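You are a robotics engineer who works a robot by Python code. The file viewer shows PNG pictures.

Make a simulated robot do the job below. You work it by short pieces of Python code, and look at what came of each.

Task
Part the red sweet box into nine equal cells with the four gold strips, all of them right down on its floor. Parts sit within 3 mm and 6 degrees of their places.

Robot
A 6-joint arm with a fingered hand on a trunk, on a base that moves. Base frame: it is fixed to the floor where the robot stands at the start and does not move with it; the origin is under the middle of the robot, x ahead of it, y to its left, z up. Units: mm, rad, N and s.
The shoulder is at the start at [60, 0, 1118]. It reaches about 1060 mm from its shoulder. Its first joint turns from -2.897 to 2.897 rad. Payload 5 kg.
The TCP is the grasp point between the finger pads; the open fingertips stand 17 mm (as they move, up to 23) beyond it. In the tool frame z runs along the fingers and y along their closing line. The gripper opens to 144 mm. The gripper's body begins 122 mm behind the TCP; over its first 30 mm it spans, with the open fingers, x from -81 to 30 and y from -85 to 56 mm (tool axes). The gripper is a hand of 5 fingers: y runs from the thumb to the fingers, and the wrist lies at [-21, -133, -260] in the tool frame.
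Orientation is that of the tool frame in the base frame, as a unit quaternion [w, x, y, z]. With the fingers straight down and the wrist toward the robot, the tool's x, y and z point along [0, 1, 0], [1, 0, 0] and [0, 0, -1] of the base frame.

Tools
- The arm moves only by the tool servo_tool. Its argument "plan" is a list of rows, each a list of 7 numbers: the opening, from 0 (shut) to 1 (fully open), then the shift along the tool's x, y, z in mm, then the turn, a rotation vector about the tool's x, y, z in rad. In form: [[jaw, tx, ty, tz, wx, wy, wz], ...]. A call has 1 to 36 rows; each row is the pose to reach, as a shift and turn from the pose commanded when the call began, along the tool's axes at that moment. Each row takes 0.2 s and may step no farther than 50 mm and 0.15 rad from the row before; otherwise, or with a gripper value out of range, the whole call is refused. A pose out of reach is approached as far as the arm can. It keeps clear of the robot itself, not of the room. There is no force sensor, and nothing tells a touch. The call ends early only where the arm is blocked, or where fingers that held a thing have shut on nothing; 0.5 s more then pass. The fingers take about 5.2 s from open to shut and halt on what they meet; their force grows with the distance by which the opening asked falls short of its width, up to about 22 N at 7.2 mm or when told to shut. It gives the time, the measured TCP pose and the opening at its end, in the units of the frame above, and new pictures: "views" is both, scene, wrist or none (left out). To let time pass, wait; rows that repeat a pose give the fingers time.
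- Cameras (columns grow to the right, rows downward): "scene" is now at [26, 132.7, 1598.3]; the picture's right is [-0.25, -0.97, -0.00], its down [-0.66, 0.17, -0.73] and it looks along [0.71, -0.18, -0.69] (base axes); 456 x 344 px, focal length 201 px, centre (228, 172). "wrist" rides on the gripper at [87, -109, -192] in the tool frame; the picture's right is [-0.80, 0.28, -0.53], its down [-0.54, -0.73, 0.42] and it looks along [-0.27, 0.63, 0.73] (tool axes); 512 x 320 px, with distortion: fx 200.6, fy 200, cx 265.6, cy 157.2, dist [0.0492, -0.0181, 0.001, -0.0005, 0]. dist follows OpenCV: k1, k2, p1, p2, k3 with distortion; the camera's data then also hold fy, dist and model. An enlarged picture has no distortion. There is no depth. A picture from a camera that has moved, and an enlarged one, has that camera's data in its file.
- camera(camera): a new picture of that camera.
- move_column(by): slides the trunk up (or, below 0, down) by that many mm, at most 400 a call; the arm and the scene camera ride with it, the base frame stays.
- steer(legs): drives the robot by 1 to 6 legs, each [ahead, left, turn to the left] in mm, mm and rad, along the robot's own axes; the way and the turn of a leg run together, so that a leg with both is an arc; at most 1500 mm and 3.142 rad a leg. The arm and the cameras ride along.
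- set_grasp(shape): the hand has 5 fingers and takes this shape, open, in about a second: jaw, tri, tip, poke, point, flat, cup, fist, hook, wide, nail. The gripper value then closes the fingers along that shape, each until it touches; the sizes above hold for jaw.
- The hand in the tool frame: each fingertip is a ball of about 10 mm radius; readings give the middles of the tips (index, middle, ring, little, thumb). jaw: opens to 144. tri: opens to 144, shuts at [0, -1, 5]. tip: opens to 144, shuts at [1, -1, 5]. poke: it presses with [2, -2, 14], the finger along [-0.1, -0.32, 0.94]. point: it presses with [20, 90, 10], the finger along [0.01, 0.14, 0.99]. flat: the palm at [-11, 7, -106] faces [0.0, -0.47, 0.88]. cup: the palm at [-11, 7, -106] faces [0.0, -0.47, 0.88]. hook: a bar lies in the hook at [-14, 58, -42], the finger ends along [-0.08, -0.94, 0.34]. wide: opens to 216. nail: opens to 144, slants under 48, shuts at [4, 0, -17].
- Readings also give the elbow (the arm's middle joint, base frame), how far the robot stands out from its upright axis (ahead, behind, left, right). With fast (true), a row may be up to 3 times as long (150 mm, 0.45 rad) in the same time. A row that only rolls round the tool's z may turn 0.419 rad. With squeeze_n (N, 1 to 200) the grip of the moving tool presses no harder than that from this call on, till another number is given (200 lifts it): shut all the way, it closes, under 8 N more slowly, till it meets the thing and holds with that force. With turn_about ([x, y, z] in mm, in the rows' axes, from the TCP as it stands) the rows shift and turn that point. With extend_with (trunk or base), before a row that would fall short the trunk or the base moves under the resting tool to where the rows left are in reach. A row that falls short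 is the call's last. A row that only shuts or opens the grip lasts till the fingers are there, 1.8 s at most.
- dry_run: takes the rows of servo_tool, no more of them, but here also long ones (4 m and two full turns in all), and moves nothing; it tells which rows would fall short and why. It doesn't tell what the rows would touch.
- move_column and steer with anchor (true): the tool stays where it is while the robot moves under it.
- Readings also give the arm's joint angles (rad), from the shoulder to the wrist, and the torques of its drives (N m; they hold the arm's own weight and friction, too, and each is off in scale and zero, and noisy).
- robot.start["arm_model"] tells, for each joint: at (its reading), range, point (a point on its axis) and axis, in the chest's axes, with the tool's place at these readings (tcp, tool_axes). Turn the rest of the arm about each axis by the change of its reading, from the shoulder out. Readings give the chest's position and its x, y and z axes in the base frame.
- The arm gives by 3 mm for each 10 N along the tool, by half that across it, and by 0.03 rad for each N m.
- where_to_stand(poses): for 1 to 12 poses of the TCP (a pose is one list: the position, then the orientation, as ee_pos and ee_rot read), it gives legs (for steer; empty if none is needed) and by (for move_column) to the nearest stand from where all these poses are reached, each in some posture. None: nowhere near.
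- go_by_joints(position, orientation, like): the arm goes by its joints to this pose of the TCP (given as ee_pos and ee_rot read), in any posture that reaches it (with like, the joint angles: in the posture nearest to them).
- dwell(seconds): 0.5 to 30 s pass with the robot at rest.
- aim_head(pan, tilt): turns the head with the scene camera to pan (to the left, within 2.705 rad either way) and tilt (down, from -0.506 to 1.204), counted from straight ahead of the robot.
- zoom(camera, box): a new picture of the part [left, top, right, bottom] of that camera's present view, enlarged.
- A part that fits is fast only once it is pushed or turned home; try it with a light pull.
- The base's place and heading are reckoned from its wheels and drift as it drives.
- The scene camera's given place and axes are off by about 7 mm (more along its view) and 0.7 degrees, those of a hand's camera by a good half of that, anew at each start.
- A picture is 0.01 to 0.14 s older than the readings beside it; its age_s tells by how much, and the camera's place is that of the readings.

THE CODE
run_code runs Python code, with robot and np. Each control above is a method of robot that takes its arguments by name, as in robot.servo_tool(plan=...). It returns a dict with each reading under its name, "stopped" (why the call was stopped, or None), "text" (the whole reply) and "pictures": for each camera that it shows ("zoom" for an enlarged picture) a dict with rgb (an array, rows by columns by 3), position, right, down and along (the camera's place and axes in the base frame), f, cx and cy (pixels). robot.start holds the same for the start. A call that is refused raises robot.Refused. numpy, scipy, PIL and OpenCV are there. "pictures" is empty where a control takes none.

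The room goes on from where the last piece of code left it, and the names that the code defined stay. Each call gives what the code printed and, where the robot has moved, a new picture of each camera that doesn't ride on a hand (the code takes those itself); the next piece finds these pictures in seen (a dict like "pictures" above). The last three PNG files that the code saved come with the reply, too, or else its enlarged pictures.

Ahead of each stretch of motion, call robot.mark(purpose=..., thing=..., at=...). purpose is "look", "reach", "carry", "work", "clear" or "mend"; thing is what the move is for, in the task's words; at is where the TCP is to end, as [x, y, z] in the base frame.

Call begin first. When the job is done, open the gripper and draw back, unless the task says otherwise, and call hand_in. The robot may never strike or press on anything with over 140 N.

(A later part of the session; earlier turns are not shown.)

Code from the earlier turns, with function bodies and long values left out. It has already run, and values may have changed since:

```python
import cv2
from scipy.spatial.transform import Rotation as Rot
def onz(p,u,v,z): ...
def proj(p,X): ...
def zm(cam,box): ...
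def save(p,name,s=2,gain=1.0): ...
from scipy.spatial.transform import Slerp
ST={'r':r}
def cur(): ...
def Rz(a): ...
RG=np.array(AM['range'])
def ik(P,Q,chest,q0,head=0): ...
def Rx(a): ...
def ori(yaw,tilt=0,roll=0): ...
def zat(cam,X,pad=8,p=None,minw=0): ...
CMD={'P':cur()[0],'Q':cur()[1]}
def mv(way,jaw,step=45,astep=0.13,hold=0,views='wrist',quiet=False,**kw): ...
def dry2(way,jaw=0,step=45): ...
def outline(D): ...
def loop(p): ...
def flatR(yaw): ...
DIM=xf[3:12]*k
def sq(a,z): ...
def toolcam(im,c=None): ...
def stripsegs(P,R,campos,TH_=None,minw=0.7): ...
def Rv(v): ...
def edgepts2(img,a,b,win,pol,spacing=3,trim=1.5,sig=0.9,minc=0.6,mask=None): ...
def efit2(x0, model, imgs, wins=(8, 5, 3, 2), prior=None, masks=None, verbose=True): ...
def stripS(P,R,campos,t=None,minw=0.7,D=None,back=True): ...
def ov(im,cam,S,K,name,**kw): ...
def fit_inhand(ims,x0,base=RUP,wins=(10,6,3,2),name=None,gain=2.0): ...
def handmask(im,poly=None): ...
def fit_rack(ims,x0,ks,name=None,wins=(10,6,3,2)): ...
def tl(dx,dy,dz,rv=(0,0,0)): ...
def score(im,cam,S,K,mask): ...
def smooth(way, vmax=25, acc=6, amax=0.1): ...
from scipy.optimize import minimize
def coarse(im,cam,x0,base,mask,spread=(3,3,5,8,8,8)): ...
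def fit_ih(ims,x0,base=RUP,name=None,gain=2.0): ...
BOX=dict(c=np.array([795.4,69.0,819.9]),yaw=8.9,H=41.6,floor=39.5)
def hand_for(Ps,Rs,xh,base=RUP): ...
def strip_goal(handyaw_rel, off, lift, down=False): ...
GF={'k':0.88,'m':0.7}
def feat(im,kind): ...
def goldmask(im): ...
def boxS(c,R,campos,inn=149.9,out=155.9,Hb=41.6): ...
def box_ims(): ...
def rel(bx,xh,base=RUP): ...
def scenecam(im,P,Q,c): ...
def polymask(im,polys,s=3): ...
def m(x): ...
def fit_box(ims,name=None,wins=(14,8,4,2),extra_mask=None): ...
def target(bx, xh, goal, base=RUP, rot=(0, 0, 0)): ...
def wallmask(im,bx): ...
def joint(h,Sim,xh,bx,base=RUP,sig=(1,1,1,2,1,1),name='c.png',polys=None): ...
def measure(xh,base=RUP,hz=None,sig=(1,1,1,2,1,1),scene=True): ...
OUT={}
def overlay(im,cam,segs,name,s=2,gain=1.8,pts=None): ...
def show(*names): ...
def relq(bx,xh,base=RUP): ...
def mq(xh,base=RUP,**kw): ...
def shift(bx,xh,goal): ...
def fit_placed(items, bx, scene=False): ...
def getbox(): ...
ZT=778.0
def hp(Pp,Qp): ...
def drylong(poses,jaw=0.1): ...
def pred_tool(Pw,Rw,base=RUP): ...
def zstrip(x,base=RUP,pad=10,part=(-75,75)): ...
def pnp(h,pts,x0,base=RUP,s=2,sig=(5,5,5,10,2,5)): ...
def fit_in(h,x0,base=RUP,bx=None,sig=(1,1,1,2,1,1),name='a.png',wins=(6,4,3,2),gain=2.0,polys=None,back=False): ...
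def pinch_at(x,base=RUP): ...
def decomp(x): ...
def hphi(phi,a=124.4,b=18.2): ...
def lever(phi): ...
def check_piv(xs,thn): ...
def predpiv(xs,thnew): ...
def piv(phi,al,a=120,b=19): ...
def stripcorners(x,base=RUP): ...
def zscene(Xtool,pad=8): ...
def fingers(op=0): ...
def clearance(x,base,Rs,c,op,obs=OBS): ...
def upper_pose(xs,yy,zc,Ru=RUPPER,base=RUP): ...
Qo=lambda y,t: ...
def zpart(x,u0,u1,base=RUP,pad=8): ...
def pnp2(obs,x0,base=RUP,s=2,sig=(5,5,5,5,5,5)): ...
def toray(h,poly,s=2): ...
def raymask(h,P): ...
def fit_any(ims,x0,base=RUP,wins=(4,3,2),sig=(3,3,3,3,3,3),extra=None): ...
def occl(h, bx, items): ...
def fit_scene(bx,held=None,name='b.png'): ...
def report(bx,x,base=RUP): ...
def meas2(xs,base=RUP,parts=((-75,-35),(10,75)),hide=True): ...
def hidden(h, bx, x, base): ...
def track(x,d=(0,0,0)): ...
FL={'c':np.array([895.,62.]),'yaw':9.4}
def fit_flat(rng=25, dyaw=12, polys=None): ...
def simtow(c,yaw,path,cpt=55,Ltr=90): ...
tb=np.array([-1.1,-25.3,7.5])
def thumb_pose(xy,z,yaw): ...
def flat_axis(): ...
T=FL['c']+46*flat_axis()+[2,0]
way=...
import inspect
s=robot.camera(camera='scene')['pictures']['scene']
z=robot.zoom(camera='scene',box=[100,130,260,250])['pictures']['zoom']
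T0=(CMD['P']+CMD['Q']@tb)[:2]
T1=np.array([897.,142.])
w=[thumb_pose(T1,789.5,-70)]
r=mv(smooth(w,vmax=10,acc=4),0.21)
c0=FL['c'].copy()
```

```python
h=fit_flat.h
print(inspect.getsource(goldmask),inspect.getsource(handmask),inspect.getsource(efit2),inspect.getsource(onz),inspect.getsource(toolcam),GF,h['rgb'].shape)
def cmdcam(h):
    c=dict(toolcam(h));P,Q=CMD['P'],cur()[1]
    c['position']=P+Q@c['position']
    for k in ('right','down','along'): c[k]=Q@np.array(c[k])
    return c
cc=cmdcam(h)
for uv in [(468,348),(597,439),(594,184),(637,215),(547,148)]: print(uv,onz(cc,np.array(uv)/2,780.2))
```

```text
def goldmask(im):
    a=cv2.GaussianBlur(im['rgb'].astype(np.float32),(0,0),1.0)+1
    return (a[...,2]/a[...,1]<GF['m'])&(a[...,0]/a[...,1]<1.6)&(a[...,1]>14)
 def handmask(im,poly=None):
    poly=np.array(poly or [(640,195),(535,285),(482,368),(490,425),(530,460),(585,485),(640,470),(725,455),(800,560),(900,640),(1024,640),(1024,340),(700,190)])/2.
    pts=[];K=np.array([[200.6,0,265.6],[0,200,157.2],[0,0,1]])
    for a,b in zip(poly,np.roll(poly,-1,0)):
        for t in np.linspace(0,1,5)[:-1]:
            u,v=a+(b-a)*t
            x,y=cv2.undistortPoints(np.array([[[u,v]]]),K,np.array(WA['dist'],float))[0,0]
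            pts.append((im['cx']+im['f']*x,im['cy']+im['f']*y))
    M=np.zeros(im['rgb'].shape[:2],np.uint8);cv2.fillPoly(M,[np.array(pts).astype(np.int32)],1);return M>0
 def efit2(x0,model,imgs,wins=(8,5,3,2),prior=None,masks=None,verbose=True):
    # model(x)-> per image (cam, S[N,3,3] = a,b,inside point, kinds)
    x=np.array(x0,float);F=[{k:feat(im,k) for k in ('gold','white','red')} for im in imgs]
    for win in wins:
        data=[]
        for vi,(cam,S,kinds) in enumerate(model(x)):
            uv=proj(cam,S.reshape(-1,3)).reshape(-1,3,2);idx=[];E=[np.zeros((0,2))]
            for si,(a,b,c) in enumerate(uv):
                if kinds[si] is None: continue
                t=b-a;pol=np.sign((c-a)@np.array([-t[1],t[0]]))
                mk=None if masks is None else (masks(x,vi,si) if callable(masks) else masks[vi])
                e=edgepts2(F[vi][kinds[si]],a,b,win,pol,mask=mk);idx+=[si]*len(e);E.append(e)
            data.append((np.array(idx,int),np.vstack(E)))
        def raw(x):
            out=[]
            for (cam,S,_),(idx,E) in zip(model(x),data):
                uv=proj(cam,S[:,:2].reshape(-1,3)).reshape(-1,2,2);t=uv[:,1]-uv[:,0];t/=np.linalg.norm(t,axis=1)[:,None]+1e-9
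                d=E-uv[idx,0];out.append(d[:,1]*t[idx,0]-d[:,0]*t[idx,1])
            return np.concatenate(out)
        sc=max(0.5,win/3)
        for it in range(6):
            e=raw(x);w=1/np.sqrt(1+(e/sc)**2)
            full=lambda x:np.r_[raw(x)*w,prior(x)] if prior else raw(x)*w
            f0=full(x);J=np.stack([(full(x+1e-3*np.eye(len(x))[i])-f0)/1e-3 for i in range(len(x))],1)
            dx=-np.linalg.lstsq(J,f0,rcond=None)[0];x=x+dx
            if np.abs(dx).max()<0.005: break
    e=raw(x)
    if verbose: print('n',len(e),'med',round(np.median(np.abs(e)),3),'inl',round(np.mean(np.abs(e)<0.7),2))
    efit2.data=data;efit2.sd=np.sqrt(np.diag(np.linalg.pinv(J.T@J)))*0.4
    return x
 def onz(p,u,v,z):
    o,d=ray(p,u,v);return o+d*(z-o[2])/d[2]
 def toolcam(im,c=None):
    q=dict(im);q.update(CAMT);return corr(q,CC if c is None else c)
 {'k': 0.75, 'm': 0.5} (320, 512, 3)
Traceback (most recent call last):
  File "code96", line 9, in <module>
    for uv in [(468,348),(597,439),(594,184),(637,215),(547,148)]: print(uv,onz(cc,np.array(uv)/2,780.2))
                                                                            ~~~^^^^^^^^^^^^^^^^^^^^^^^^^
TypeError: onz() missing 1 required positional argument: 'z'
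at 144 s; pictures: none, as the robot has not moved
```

```python
for uv in [(468,348),(597,439),(594,184),(637,215),(547,148)]: print(uv,onz(cc,*(np.array(uv)/2),780.2))
def fit_flat(rng=10,dyaw=6,co=True,wins=(8,5,3,2)):
    P,Q=CMD['P'],cur()[1]
    def pose(x): return Q.T@(np.array([x[0],x[1],x[3]])-P),Q.T@Rv([x[4],x[5],0])@flatR(x[2])
    x0=np.r_[FL['c'],FL['yaw'],FL.get('z',ZT+1.15),0,0];p,R=pose(x0)
    X=np.array([[a,0,b] for a in (-75-rng,75+rng) for b in (-18-rng,18+rng)])@R.T+p
    h=zat('wrist',X,pad=4,p=toolcam(robot.camera(camera='wrist')['pictures']['wrist']));cam=toolcam(h)
    a=cv2.GaussianBlur(h['rgb'].astype(np.float32),(0,0),1.5)+1
    mk=cv2.dilate(((a[...,2]/a[...,1]>0.8)|(a[...,0]/a[...,1]>1.8)).astype(np.uint8),np.ones((3,3)))>0
    mk=cv2.morphologyEx(mk.astype(np.uint8),cv2.MORPH_OPEN,np.ones((9,9)));mk=cv2.dilate(mk,np.ones((5,5)))>0
    Gm=cv2.GaussianBlur(goldmask(h).astype(np.float32),(0,0),1.5)*2-1;Gm[mk]=0;O=outline(DIM)
    def f(z):
        p,R=pose(np.r_[z,x0[3:]]);M=np.zeros(Gm.shape,np.uint8);cv2.fillPoly(M,[np.round((proj(cam,O@R.T+p)-.5)*16).astype(np.int32)],255,cv2.LINE_AA,4);return -(Gm*M).sum()/255
    z=x0[:3]
    if co:
        for s in (1,0.3): z=minimize(f,z,method='Nelder-Mead',options=dict(initial_simplex=np.vstack([z,z+s*np.diag([rng,rng,dyaw])]),xatol=0.1,fatol=1)).x
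    x0[:3]=z
    m=lambda x:[(cam,*stripS(*pose(x),cam['position'],back=False))]
    x=efit2(x0,m,[h],wins=wins,masks=[mk],prior=lambda x:(x-x0)/np.array([3,3,3,1.0,0.2,0.2]))
    ov(h,*m(x)[0],'a.png',pts=efit2.data[0][1],gain=1.6);FL.update(c=x[:2],yaw=x[2],z=x[3]);fit_flat.h=h
    Tt=(CMD['P']+CMD['Q']@tb)[:2];a=flat_axis();print('flat',x.round(2),'thumb along/across',((Tt-x[:2])@a).round(1),((Tt-x[:2])@[a[1],-a[0]]).round(1));return x
FL.update(c=np.array([900,93.]),yaw=5)
fit_flat();show('a');print(FL['c']-c0)
```

```text
(468, 348) [905.622 152.709 780.2  ]
(597, 439) [871.082 146.651 780.2  ]
(594, 184) [904.311  55.874 780.2  ]
(637, 215) [888.019  52.62  780.2  ]
(547, 148) [922.305  58.335 780.2  ]
n 0 med nan inl nan
flat [763.02  29.49  90.94 779.09  -0.     0.  ] thumb along/across -135.8 110.3
[-134.802  -35.188]
at 144 s; pictures: a.png
```

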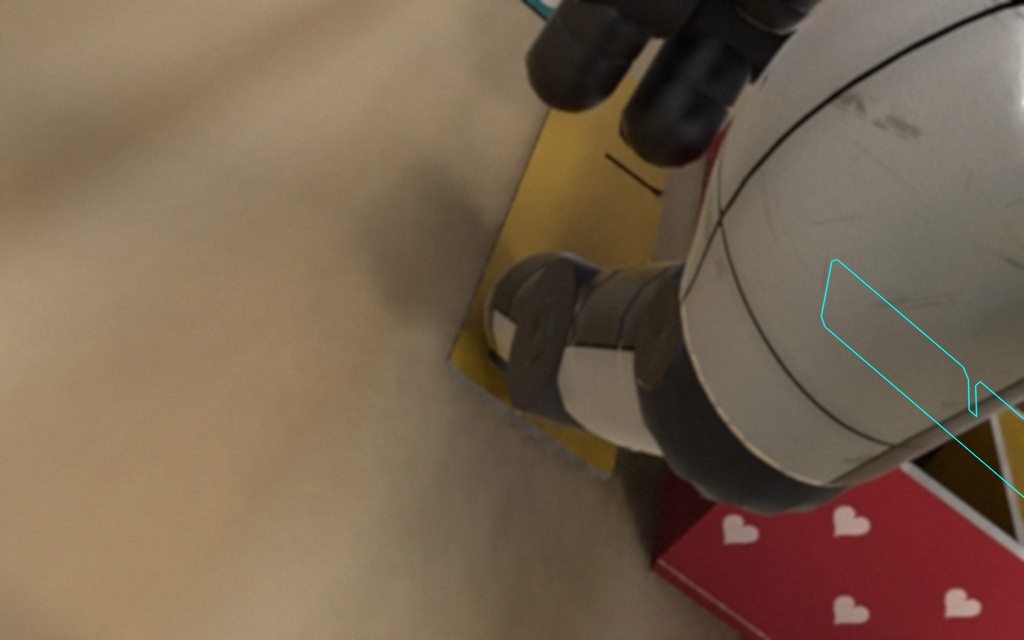

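```python
FL.update(c=np.array([901.3,76.4]),yaw=10,z=779.1)
fit_flat(co=False);c0=FL['c'].copy();OUT['c.png']=OUT['a.png']
T0=(CMD['P']+CMD['Q']@tb)[:2];T1=T0+[2,10.]
w=[thumb_pose(T1,789,-70)]
r=mv(smooth(w,vmax=10,acc=3),0.21)
FL['c']=c0+0.8*(T1-T0)
fit_flat(co=False);show('c','a');print(FL['c']-c0)
```

```text
n 101 med 0.177 inl 0.95
flat [900.53  76.42  10.   777.71   0.07  -0.08] thumb along/across 65.2 7.9
t 145.6 rows 3 pos [906.4, 136.4, 811.4] dP [0.2 1.1 3.3] dR [-0.12 -0.08 -0.19] open 31.1 stopped None
  idx [12.2, 24.7, 4.8] thumb [-0.4, -24.7, 3.2] q [-0.909, 1.133, 0.0, 1.429, -1.473, 1.833, 2.084] tq [-3.96, -28.85, 1.08, -7.3, -0.63, -0.24, 0.07]
n 77 med 0.265 inl 0.79
flat [900.7   82.23   9.93 777.54   0.06   0.02] thumb along/across 69.0 10.4
[0.171 5.808]
at 146 s; pictures: scene, c.png, a.png
```

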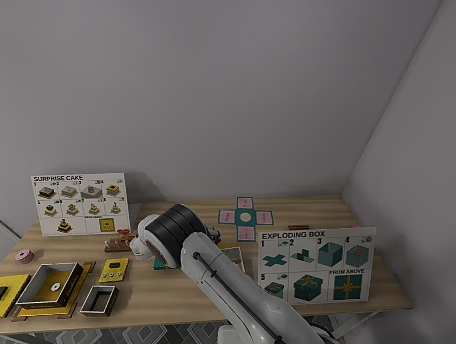

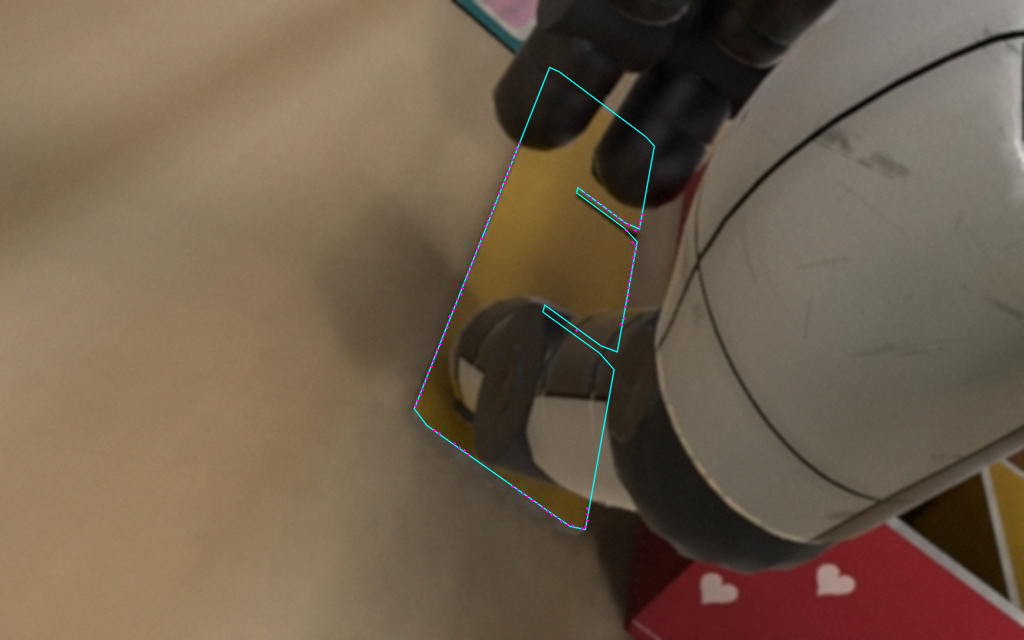

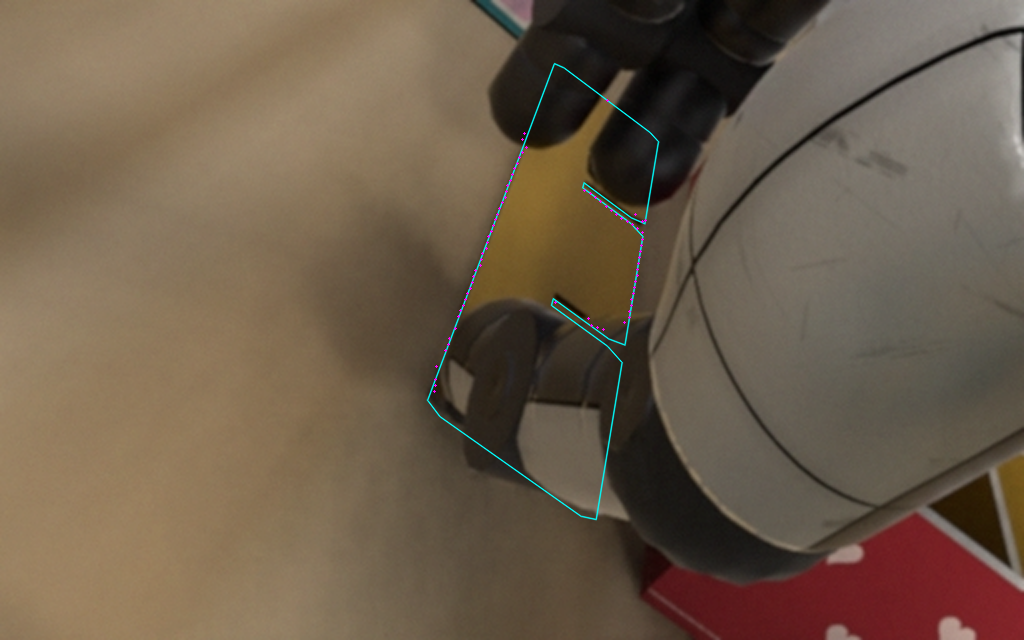

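```python
FL['c']=np.array([900.9,80.8]);a=flat_axis();nrm=np.array([a[1],-a[0]])
T0=(CMD['P']+CMD['Q']@tb)[:2];Tb=FL['c']-89*a-2.5*nrm
print(Tb, ((Tb-BOX['c'][:2])@Rz(BOX['yaw'])[:2,0]-78.2))
w=[thumb_pose(T0-4*a,800,-70),thumb_pose(Tb+6*a,801,-76),thumb_pose(Tb,797,-76),thumb_pose(Tb,788.9,-76)]
Te=Tb+52*a
print(dry2(w+[thumb_pose(Te,788.7,-76)],0.21))
robot.mark(purpose='mend',thing='fallen gold strip',at=[float(v) for v in thumb_pose(Te,788.7,-76)[0]])
r=mv(smooth(w[:3],vmax=35,acc=9)+[w[3]+(5,)],0.21)
fit_flat(co=False);show('a')
```

```text
[913.785  -7.298] 31.008412482369067
9 every row is in reach
True
t 148.1 rows 10 pos [918.3, -21.2, 810.2] dP [-0.9  3.5  2.2] dR [-0.03 -0.02  0.16] open 31.6 stopped None
  idx [12.2, 24.7, 4.8] thumb [-0.2, -22.8, 3.5] q [-0.674, 1.007, 0.0, 1.744, -1.513, 1.616, 2.297] tq [-2.17, -27.82, 1.03, -4.62, -0.9, 1.31, 0.18]
n 11 med 0.214 inl 0.82
flat [899.28  82.08  12.99 777.14   0.05   0.  ] thumb along/across -90.3 -6.0
at 148 s; pictures: scene, a.png
```

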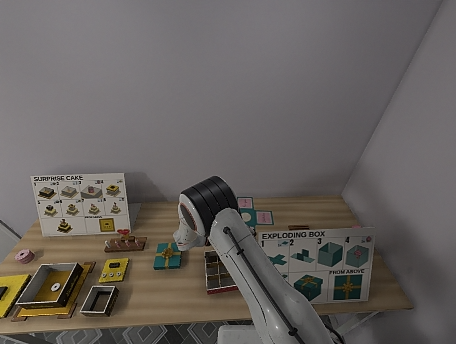

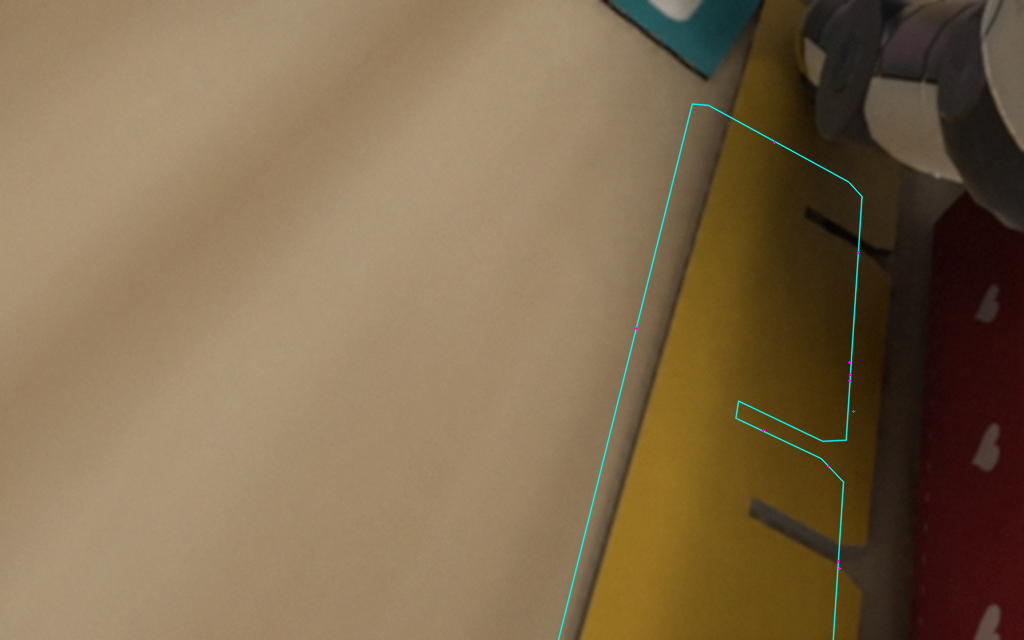

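```python
w_=robot.camera(camera='wrist')['pictures']['wrist'];save(w_,'a.png',2.5,1.3)
z=zm('wrist',[200,150,340,238]);save(z,'b.png',2,1.6)
s=zm('scene',[185,225,265,300]);save(s,'c.png',2.4,1.2)
h=fit_flat.h;cc=cmdcam(h)
for uv in [(808,212),(752,507),(890,262),(865,565),(765,5),(580,635),(708,77),(932,235),(912,635)]: print(uv,onz(cc,*(np.array(uv)/2),779.5))
```

```text
(808, 212) [906.871  20.04  779.5  ]
(752, 507) [898.92   69.129 779.5  ]
(890, 262) [889.787  17.38  779.5  ]
(865, 565) [880.954  65.833 779.5  ]
(765, 5) [931.261 -18.139 779.5  ]
(580, 635) [913.153  93.858 779.5  ]
(708, 77) [933.49    8.844 779.5  ]
(932, 235) [883.3     5.195 779.5  ]
(912, 635) [871.904  69.723 779.5  ]
at 148 s; pictures: a.png, b.png, c.png
```

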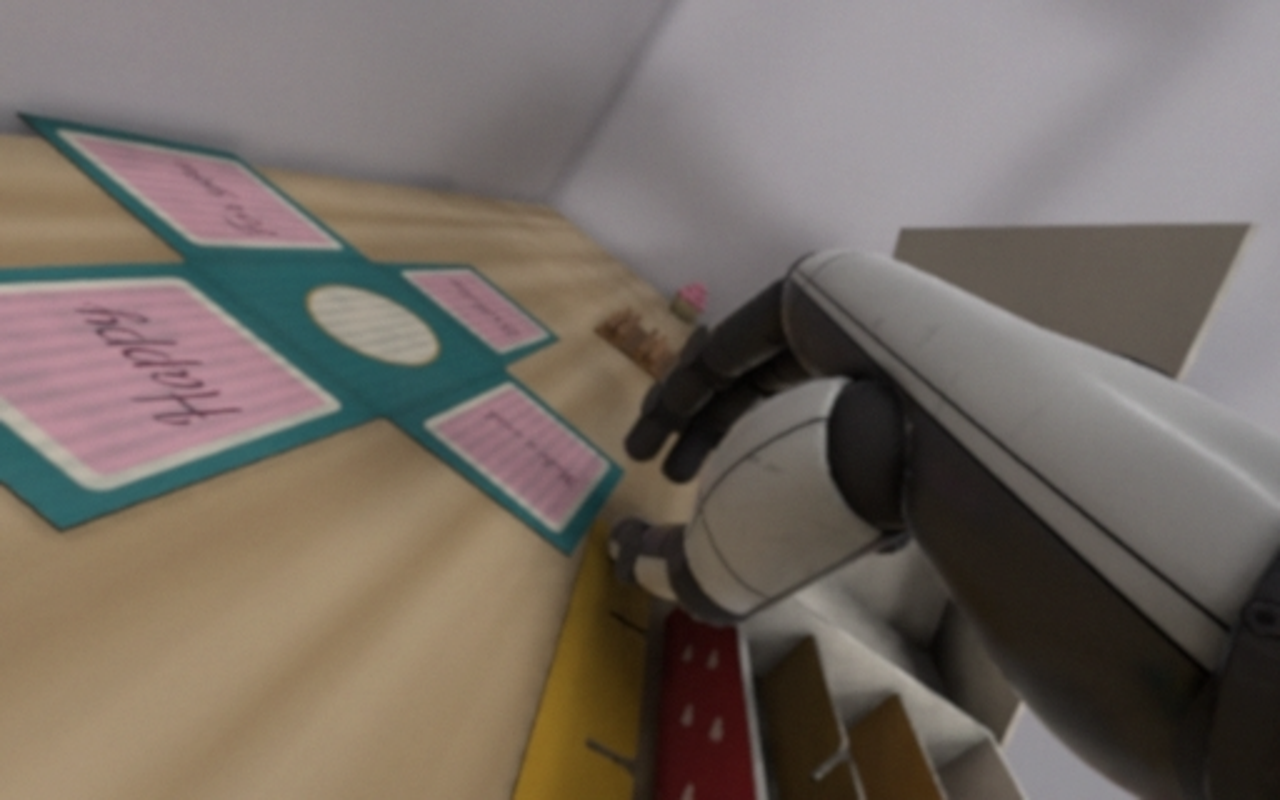

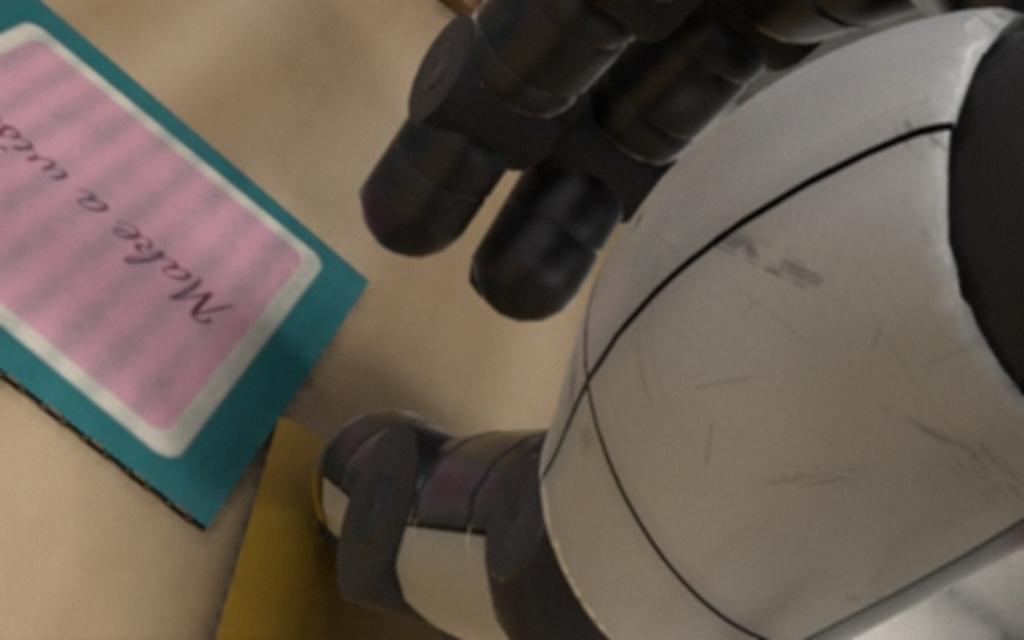

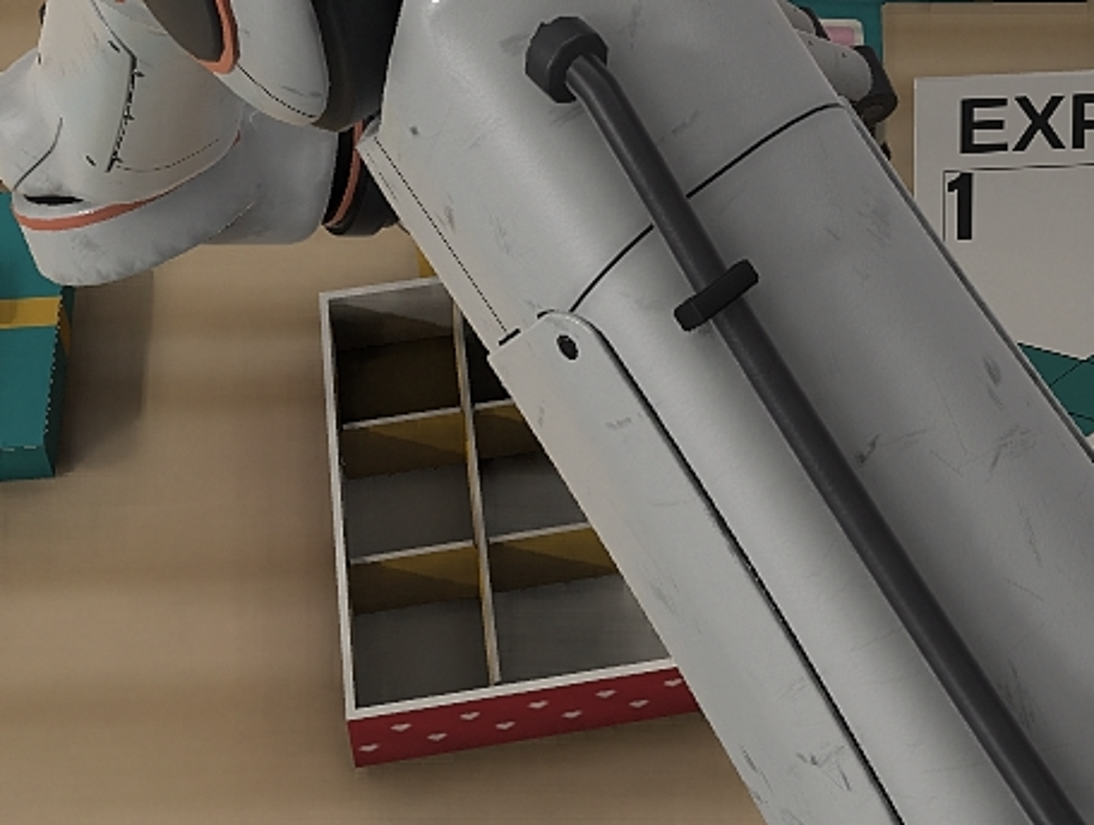

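```python
FL.update(c=np.array([902.7,44.5]),yaw=9.3,z=778.3)
fit_flat(co=False);OUT['c.png']=OUT['a.png']
a=flat_axis();nrm=np.array([a[1],-a[0]])
T0=(CMD['P']+CMD['Q']@tb)[:2];Tb=FL['c']-89*a-2.5*nrm;print(Tb)
w=[thumb_pose(T0,793,-76),thumb_pose(T0,803,-76),thumb_pose(T0*0.7+Tb*0.3,806,-76),thumb_pose(T0*0.2+Tb*0.8,805,-76),thumb_pose(Tb,799,-76),thumb_pose(Tb,793,-76),thumb_pose(Tb,789,-76)]
r=mv(w,0.21)
fit_flat(co=False);show('c','a')
z=zm('wrist',[200,150,340,238]);save(z,'b.png',2,1.6)
```

```text
n 214 med 0.245 inl 0.89
flat [902.66  44.03   9.3  777.68   0.21   0.06] thumb along/across -52.4 2.7
[914.581 -44.206]
t 149.8 rows 7 pos [919.8, -59.5, 810.0] dP [-0.2  2.1  1.9] dR [-0.16  0.11  0.24] open 31.4 stopped None
  idx [12.2, 24.7, 4.8] thumb [-0.4, -25.7, 4.4] q [-0.611, 0.983, 0.0, 1.817, -1.557, 1.562, 2.351] tq [-2.02, -26.67, 1.37, -4.4, -0.82, 1.57, 0.19]
n 220 med 0.165 inl 0.95
flat [901.8   46.55   9.33 778.38   0.25   0.09] thumb along/across -91.6 -2.1
at 150 s; pictures: scene, c.png, a.png, b.png
```

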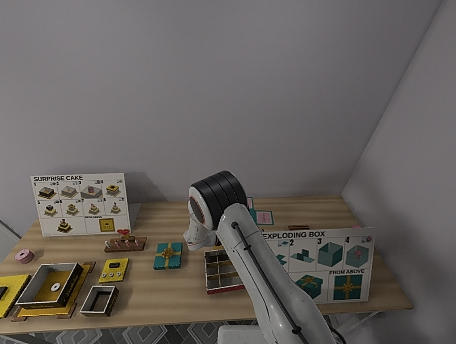

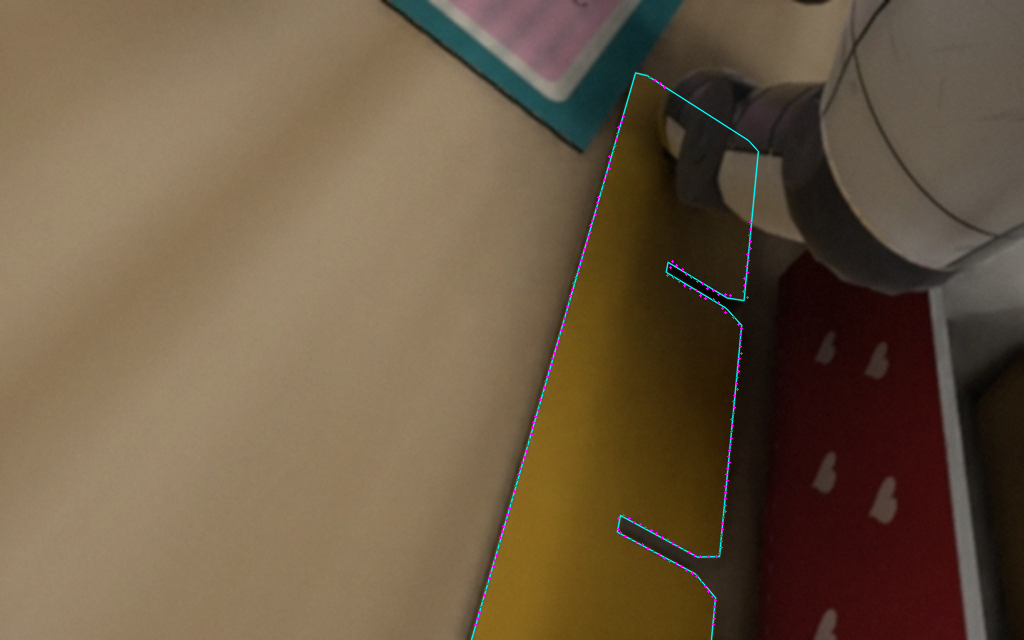

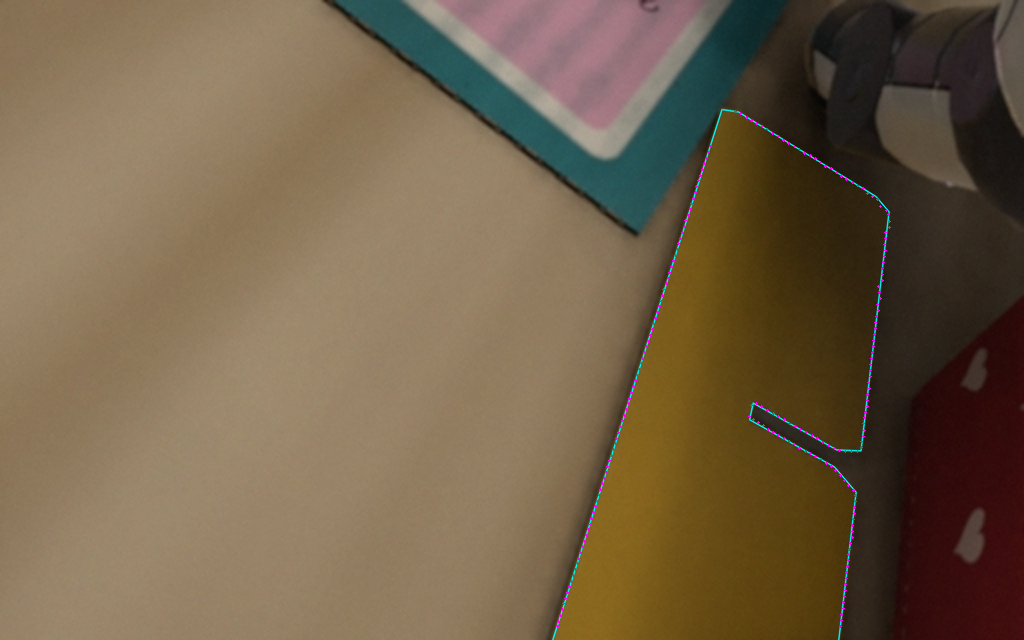

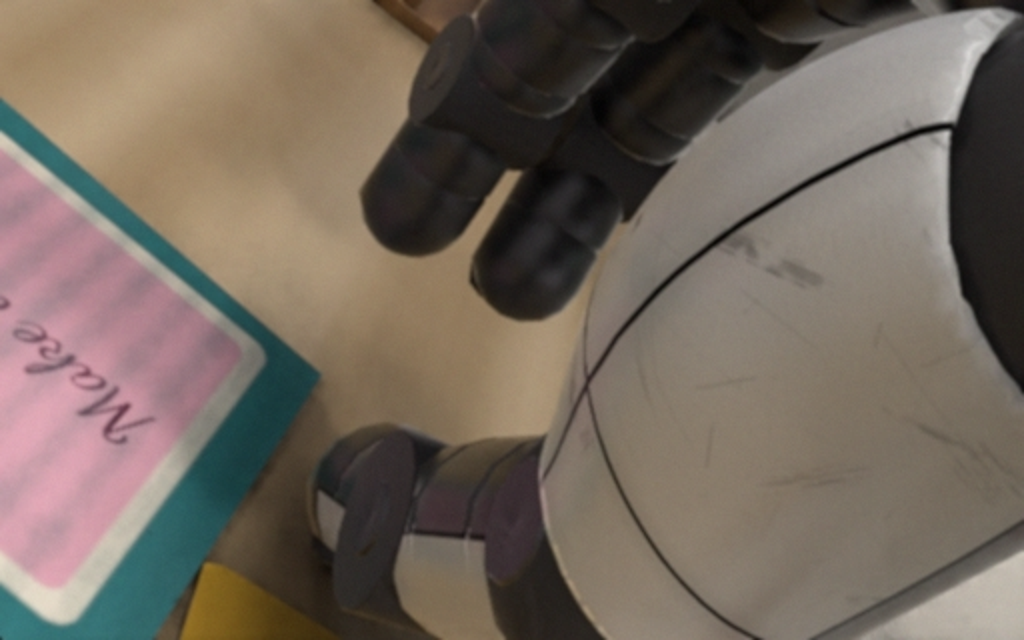

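```python
T0=(CMD['P']+CMD['Q']@tb)[:2];a=flat_axis();nrm=np.array([a[1],-a[0]])
Ta=T0+5*a-1.5*nrm;T1=T0+72*a-3*nrm
w=[thumb_pose(T0+1*a,787.5,-76),thumb_pose(Ta,787.3,-76)]+[thumb_pose(Ta+(T1-Ta)*t,787.3,-76) for t in (0.1,0.27,0.47,0.67,0.87,1)]
r=mv(w,0.21)
c0=FL['c'].copy();FL['c']=c0+62*a
fit_flat(co=False,wins=(14,10,6,3,2));show('a');print(FL['c']-c0)
```

```text
t 151.8 rows 8 pos [905.5, 9.3, 809.0] dP [0.1 0.3 2.6] dR [-0.35 -0.17  0.18] open 29.4 stopped None
  idx [12.2, 24.7, 4.8] thumb [0.3, -24.1, 3.8] q [-0.737, 1.025, 0.0, 1.707, -1.475, 1.662, 2.278] tq [-4.96, -26.16, 0.86, -6.23, -0.24, 0.32, -0.11]
n 18 med 0.245 inl 0.72
flat [893.68 105.79  10.67 778.92  -0.04  -0.  ] thumb along/across -79.2 -8.5
[-8.124 59.237]
at 152 s; pictures: scene, a.png
```

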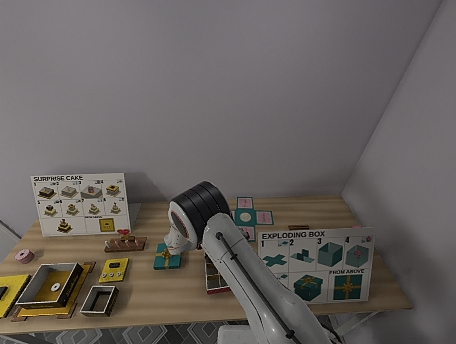

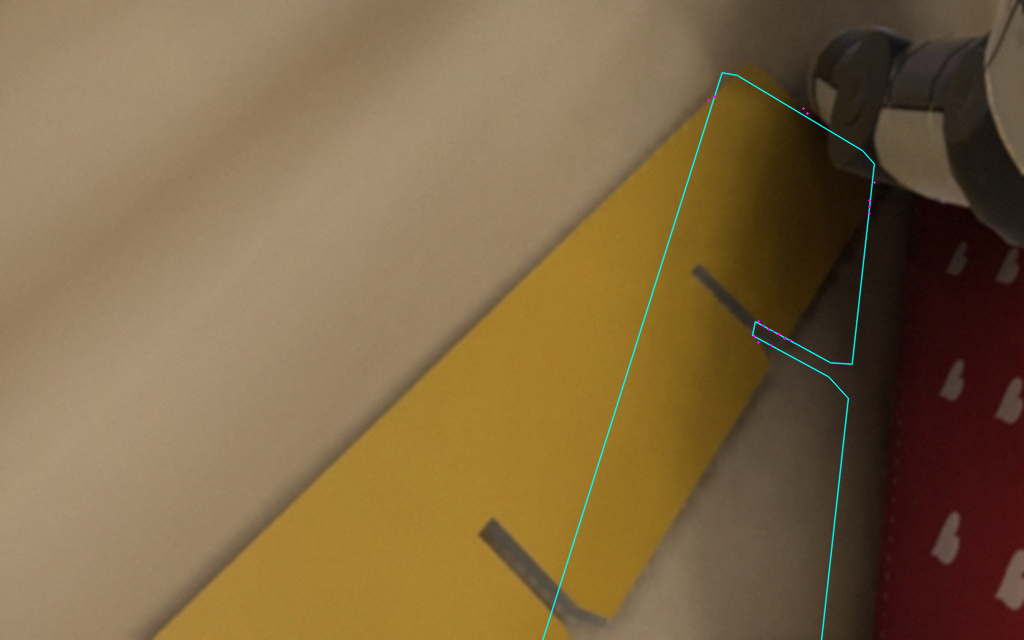

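```python
def from_slots(uvB,uvA,h=None):
    cc=cmdcam(h or fit_flat.h);b=onz(cc,*(np.array(uvB)/2),779)[:2];a=onz(cc,*(np.array(uvA)/2),779)[:2]
    d=a-b;FL.update(c=(a+b)/2,yaw=np.degrees(np.arctan2(-d[0],d[1])),z=777.8);print(FL,np.linalg.norm(d))
from_slots((696,269),(486,526))
fit_flat(co=False);show('a')
```

```text
{'c': array([914.925, 102.44 ]), 'yaw': np.float64(-8.904933243297585), 'z': 777.8} 49.635203383737455
n 249 med 0.133 inl 0.96
flat [914.55 101.98  -8.78 777.16   0.21  -0.  ] thumb along/across -77.0 -2.9
at 152 s; pictures: a.png
```

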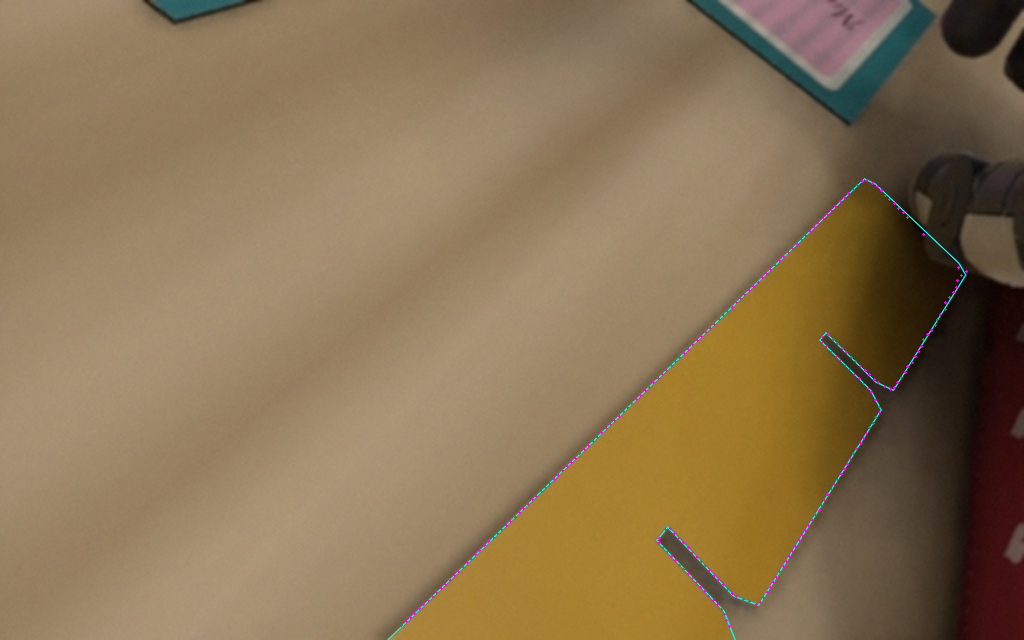

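```python
T0=(CMD['P']+CMD['Q']@tb)[:2];d=np.array([np.cos(np.radians(70)),np.sin(np.radians(70))]);T1=T0+66*d
w=[thumb_pose(T0+(T1-T0)*t,787.6,-76) for t in (0.08,0.25,0.47,0.69,0.88,1)]
robot.mark(purpose='mend',thing='fallen gold strip',at=[float(v) for v in w[-1][0]])
r=mv(w,0.21)
c0=FL['c'].copy();FL['c']=c0+66*d
fit_flat(rng=25,co=False,wins=(14,10,6,3,2));show('a');print(FL['c']-c0)
```

```text
t 153.4 rows 6 pos [925.3, 72.0, 811.6] dP [-2.7  1.   4.9] dR [-0.28  0.15 -0.01] open 32.4 stopped None
  idx [12.2, 24.7, 4.8] thumb [-0.1, -26.5, 4.1] q [-0.791, 1.112, 0.0, 1.482, -1.47, 1.796, 2.117] tq [-4.66, -28.72, 1.25, -7.78, -0.86, -0.45, 0.16]
n 238 med 0.12 inl 0.97
flat [943.75 164.86 -14.72 776.08   0.27  -0.04] thumb along/across -79.4 -1.1
[29.2   62.878]
at 153 s; pictures: scene, a.png
```

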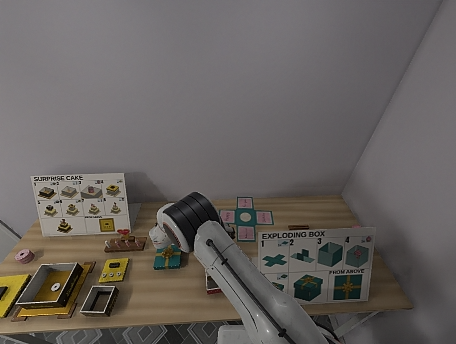

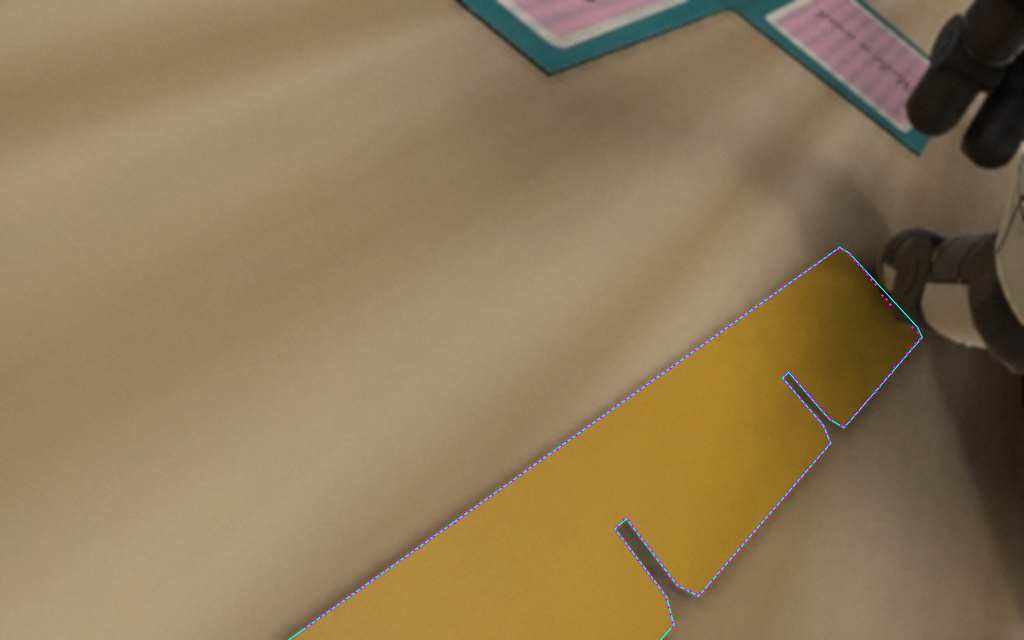

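```python
chest=np.array([379,-109.5,1178.]);q=np.array(ST['r']['joint angles']);print(RG.tolist())
def hori(az,pitch=0,roll=0):
    z=np.array([np.cos(np.radians(az)),np.sin(np.radians(az)),0]);y=np.array([0,0,-1.]);return np.stack([np.cross(y,z),y,z],1)@Rx(pitch)@Rz(roll)
seq=[([925,130,870],ori(-25)),([941,166,778],ori(-15)),([941,166,850],ori(-15)),([800,210,850],ori(40)),([625,235,850],ori(95)),([625,235,778],ori(95)),([600,250,880],ori(90)),([570,260,880],ori(20,0,20)),([560,270,850],ori(-43,0,45)),([560,260,790],ori(-43,0,90))]
print(ori(-43,0,90).round(2),hori(-43).round(2))
for P,Q in seq:
    q,e,pts=ik(P,Q,chest,q);print(P,q.round(2),round(e,1),'wrist',(np.array(P)+Q@[-21,-133,-260]).round(),'elbow',pts[3].round())
```

```text
[[-2.86234, 2.86234], [-1.46608, 2.05949], [0.0, 0.0], [0.03491, 2.56563], [-2.86234, 2.86234], [-2.86234, 2.86234], [-3.00197, 3.00197]]
[[ 0.68  0.   -0.73]
 [ 0.73 -0.    0.68]
 [ 0.   -1.   -0.  ]] [[-0.68  0.    0.73]
 [-0.73  0.   -0.68]
 [ 0.   -1.    0.  ]]
[925, 130, 870] [-0.66  0.52  0.    2.09 -1.45  0.69  2.04] 0.0 wrist [ 796.  167. 1130.] elbow [ 605.   20. 1465.]
[941, 166, 778] [-0.67  0.78  0.    1.98 -1.79  0.58  2.31] 0.0 wrist [ 807.  180. 1038.] elbow [ 656.   62. 1403.]
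[941, 166, 850] [-0.67  0.6   0.    2.03 -1.56  0.59  2.05] 0.0 wrist [ 807.  180. 1110.] elbow [ 621.   35. 1448.]
[800, 210, 850] [-0.74  0.41  0.    2.37 -2.86  0.31  2.75] 15.9 wrist [ 712.  108. 1110.] elbow [ 569.   10. 1487.]
[625, 235, 850] [-1.13  0.26  0.    2.5  -2.86  0.09  2.35] 72.5 wrist [ 658.  104. 1110.] elbow [ 494.    9. 1509.]
[625, 235, 778] [-1.16  0.52  0.    2.41 -2.86  0.22  2.31] 82.0 wrist [ 658.  104. 1038.] elbow [ 522.   83. 1467.]
[600, 250, 880] [-1.19  0.16  0.    2.56 -2.86  0.1   2.48] 56.0 wrist [ 621.  117. 1140.] elbow [ 474.  -22. 1522.]
[570, 260, 880] [-1.27  0.24  0.    2.4  -0.77  0.45  1.41] 0.0 wrist [ 543.  228. 1170.] elbow [ 475.    8. 1512.]
[560, 270, 850] [-1.05  0.36  0.    2.41  0.28  0.43  1.33] 0.0 wrist [ 611.  193. 1128.] elbow [ 518.   31. 1496.]
[560, 260, 790] [-0.53  1.01  0.    2.17  1.02  1.07 -0.33] 0.0 wrist [736.  67. 923.] elbow [ 714.   54. 1335.]
at 153 s; pictures: none, as the robot has not moved
```

```python
def flip(q):
    q=np.array(q,float);q[4]+=np.pi;q[5]*=-1;q[6]+=np.pi;q[[4,6]]=(q[[4,6]]+np.pi)%(2*np.pi)-np.pi;return q
def follow(seq,q,chest,n=8,pr=True):
    worst=0;minq6=9;mar=9;Pp,Qp=seq[0];q=ik(Pp,Qp,chest,q)[0];out=[]
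    for P,Q in seq:
        sl=Slerp([0,1],Rot.from_matrix([Qp,Q]));we=0;m6=9
        for t in np.linspace(0,1,n+1)[1:]:
            q,e,pts=ik(np.array(Pp)*(1-t)+np.array(P)*t,sl(t).as_matrix(),chest,q);we=max(we,e);m6=min(m6,abs(q[5]))
        if pr: print(np.round(P),q.round(2),'err',round(we,1),'min q6',round(m6,2),'wrist',(np.array(P)+Q@[-21,-133,-260]).round(),'elbow',pts[3].round())
        Pp,Qp=P,Q;out.append((q,we,m6))
    return out
XS=np.array([-34,3,37.5,-5.5,-134,-10.])
seq=[([925,130,870],ori(-25)),([941,166,778],ori(-15)),([941,166,850],ori(-15)),([800,210,850],ori(40)),([625,235,850],ori(95)),([625,235,778],ori(95)),([610,240,850],ori(95)),([540,280,850],ori(120,0,45)),([530,280,785],hori(-43)),([575,240,785],hori(-43)),([575,240,850],hori(-43)),upper_pose(XS,-25,80),upper_pose(XS,-25,0)]
q0=np.array(ST['r']['joint angles'])
follow(seq,q0,chest);print();follow(seq,flip(q0),chest);
```

```text
[925 130 870] [-0.66  0.52  0.    2.09 -1.45  0.69  2.04] err 0.0 min q6 0.69 wrist [ 796.  167. 1130.] elbow [ 605.   20. 1465.]
[941 166 778] [-0.67  0.78  0.    1.98 -1.79  0.58  2.31] err 0.0 min q6 0.58 wrist [ 807.  180. 1038.] elbow [ 656.   62. 1403.]
[941 166 850] [-0.67  0.6   0.    2.03 -1.56  0.59  2.05] err 0.0 min q6 0.58 wrist [ 807.  180. 1110.] elbow [ 621.   35. 1448.]
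[800 210 850] [-0.74  0.41  0.    2.37 -2.86  0.31  2.75] err 15.9 min q6 0.31 wrist [ 712.  108. 1110.] elbow [ 569.   10. 1487.]
[625 235 850] [-1.13  0.26  0.    2.5  -2.86  0.09  2.35] err 72.5 min q6 0.09 wrist [ 658.  104. 1110.] elbow [ 494.    9. 1509.]
[625 235 778] [-1.16  0.52  0.    2.41 -2.86  0.22  2.31] err 82.0 min q6 0.1 wrist [ 658.  104. 1038.] elbow [ 522.   83. 1467.]
[610 240 850] [-1.17  0.26  0.    2.52 -2.86  0.11  2.38] err 80.5 min q6 0.11 wrist [ 643.  109. 1110.] elbow [ 488.    9. 1510.]
[540 280 850] [-1.34  0.59  0.    1.95 -2.86 -0.85  2.57] err 55.6 min q6 0.01 wrist [ 513.  368. 1128.] elbow [ 492.  116. 1449.]
[530 280 785] [-1.61  1.31  0.    1.17 -2.86 -1.81  3.  ] err 79.4 min q6 0.98 wrist [354. 473. 918.] elbow [ 426.  243. 1231.]
[575 240 785] [-1.51  1.32  0.    1.21 -2.86 -1.83  3.  ] err 93.2 min q6 1.81 wrist [399. 433. 918.] elbow [ 459.  243. 1229.]
[575 240 850] [-1.52  1.12  0.    1.37 -2.86 -1.84  3.  ] err 92.9 min q6 1.83 wrist [399. 433. 983.] elbow [ 457.  227. 1295.]
[844.  55. 904.] [-0.56  1.03  0.    1.28 -1.29  2.36  1.  ] err 315.2 min q6 0.64 wrist [ 990.  239. 1078.] elbow [ 712.   64. 1327.]
[844.  55. 824.] [-0.56  1.2   0.    1.19 -1.2   2.23  1.12] err 0.0 min q6 2.23 wrist [990. 239. 998.] elbow [ 729.   75. 1271.]

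[925 130 870] [-0.66  0.52  0.    2.09  2.05 -0.69 -0.75] err 0.0 min q6 0.69 wrist [ 796.  167. 1130.] elbow [ 605.   20. 1465.]
[941 166 778] [-0.67  0.78  0.    1.98  1.66 -0.58 -0.53] err 0.0 min q6 0.58 wrist [ 807.  180. 1038.] elbow [ 656.   62. 1403.]
[941 166 850] [-0.67  0.6   0.    2.03  1.88 -0.59 -0.79] err 0.0 min q6 0.58 wrist [ 807.  180. 1110.] elbow [ 621.   35. 1448.]
[800 210 850] [-0.67  0.42  0.    2.4   0.04 -0.37  0.12] err 0.0 min q6 0.35 wrist [ 712.  108. 1110.] elbow [ 579.    3. 1486.]
[625 235 850] [-0.77  0.36  0.    2.52 -1.09 -0.6   0.58] err 0.0 min q6 0.39 wrist [ 658.  104. 1110.] elbow [ 554.    3. 1496.]
[625 235 778] [-0.77  0.61  0.    2.45 -0.79 -0.7   0.28] err 0.0 min q6 0.61 wrist [ 658.  104. 1038.] elbow [ 608.   56. 1445.]
[610 240 850] [-0.82  0.35  0.    2.54 -1.02 -0.59  0.55] err 0.0 min q6 0.59 wrist [ 643.  109. 1110.] elbow [ 546.    6. 1497.]
[540 280 850] [-1.34  0.59  0.    1.95 -2.86 -0.85  2.57] err 27.6 min q6 0.28 wrist [ 513.  368. 1128.] elbow [ 492.  116. 1449.]
[530 280 785] [-1.61  1.31  0.    1.17 -2.86 -1.81  3.  ] err 79.4 min q6 0.98 wrist [354. 473. 918.] elbow [ 426.  243. 1231.]
[575 240 785] [-1.51  1.32  0.    1.21 -2.86 -1.83  3.  ] err 93.2 min q6 1.81 wrist [399. 433. 918.] elbow [ 459.  243. 1229.]
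[575 240 850] [-1.52  1.12  0.    1.37 -2.86 -1.84  3.  ] err 92.9 min q6 1.83 wrist [399. 433. 983.] elbow [ 457.  227. 1295.]
[844.  55. 904.] [-0.56  1.03  0.    1.28 -1.29  2.36  1.  ] err 315.2 min q6 0.64 wrist [ 990.  239. 1078.] elbow [ 712.   64. 1327.]
[844.  55. 824.] [-0.56  1.2   0.    1.19 -1.2   2.23  1.12] err 0.0 min q6 2.23 wrist [990. 239. 998.] elbow [ 729.   75. 1271.]
at 153 s; pictures: none, as the robot has not moved
```

```python
def sols(P,Q,chest):
    out=[]
    for q5 in (-2,-0.7,0.7,2):
        for q6 in (-1,1):
            for q7 in (-2,0,2):
                q,e,_=ik(P,Q,chest,[-0.8,0.8,0,1.8,q5,q6,q7])
                if e<0.5 and not any(np.abs(q-o).max()<0.05 for o in out): out.append(q)
    return out
keys={'pick':([941,166,778],ori(-15)),'mid':([800,210,850],ori(40)),'place':([625,235,778],ori(95)),'place75':([625,235,778],ori(75)),'pinch':([575,240,785],hori(-43)),'pinch63':([575,240,785],hori(-63)),'ins':upper_pose(XS,-25,10)}
for dz in (0,-200):
    for k,(P,Q) in keys.items(): print(dz,k,[o.round(2).tolist() for o in sols(P,Q,chest+[0,0,dz])])
```

```text
0 pick [[-0.67, 0.78, 0.0, 1.98, -1.79, 0.58, 2.31], [-0.67, 0.78, 0.0, 1.98, 1.66, -0.58, -0.53]]
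0 mid [[-0.67, 0.42, 0.0, 2.4, 0.04, -0.37, 0.12]]
0 place [[-0.77, 0.61, 0.0, 2.45, -0.79, -0.7, 0.28]]
0 place75 [[-0.88, 0.6, 0.0, 2.54, -0.23, -0.75, 0.2], [-0.88, 0.6, 0.0, 2.54, 2.52, 0.75, 2.95]]
0 pinch [[-1.64, 1.18, 0.0, 1.55, -1.04, 1.49, -0.72]]
0 pinch63 [[-1.51, 1.25, 0.0, 1.35, -0.93, 1.68, -0.78]]
0 ins [[-0.56, 1.17, 0.0, 1.21, -2.74, -2.25, -0.43], [-0.56, 1.17, 0.0, 1.21, -1.21, 2.25, 1.11]]
-200 pick [[-0.67, 0.32, 0.0, 2.03, -1.18, 0.71, 1.54], [-0.67, 0.32, 0.0, 2.03, 2.32, -0.71, -1.24]]
-200 mid [[-0.67, -0.1, 0.0, 2.34, -0.01, 0.3, -0.16]]
-200 place [[-0.77, -0.06, 0.0, 2.53, -1.82, -0.62, 1.42], [-0.77, -0.06, 0.0, 2.52, 1.0, 0.62, -2.04]]
-200 place75 []
-200 pinch [[-1.64, 0.72, 0.0, 1.77, -1.12, 1.75, -0.97]]
-200 pinch63 [[-1.51, 0.81, 0.0, 1.58, -1.05, 1.95, -0.99]]
-200 ins [[-0.56, 0.81, 0.0, 1.32, -2.42, -2.72, -0.17], [-0.56, 0.81, 0.0, 1.32, -1.61, 2.72, 0.63]]
at 153 s; pictures: none, as the robot has not moved
```

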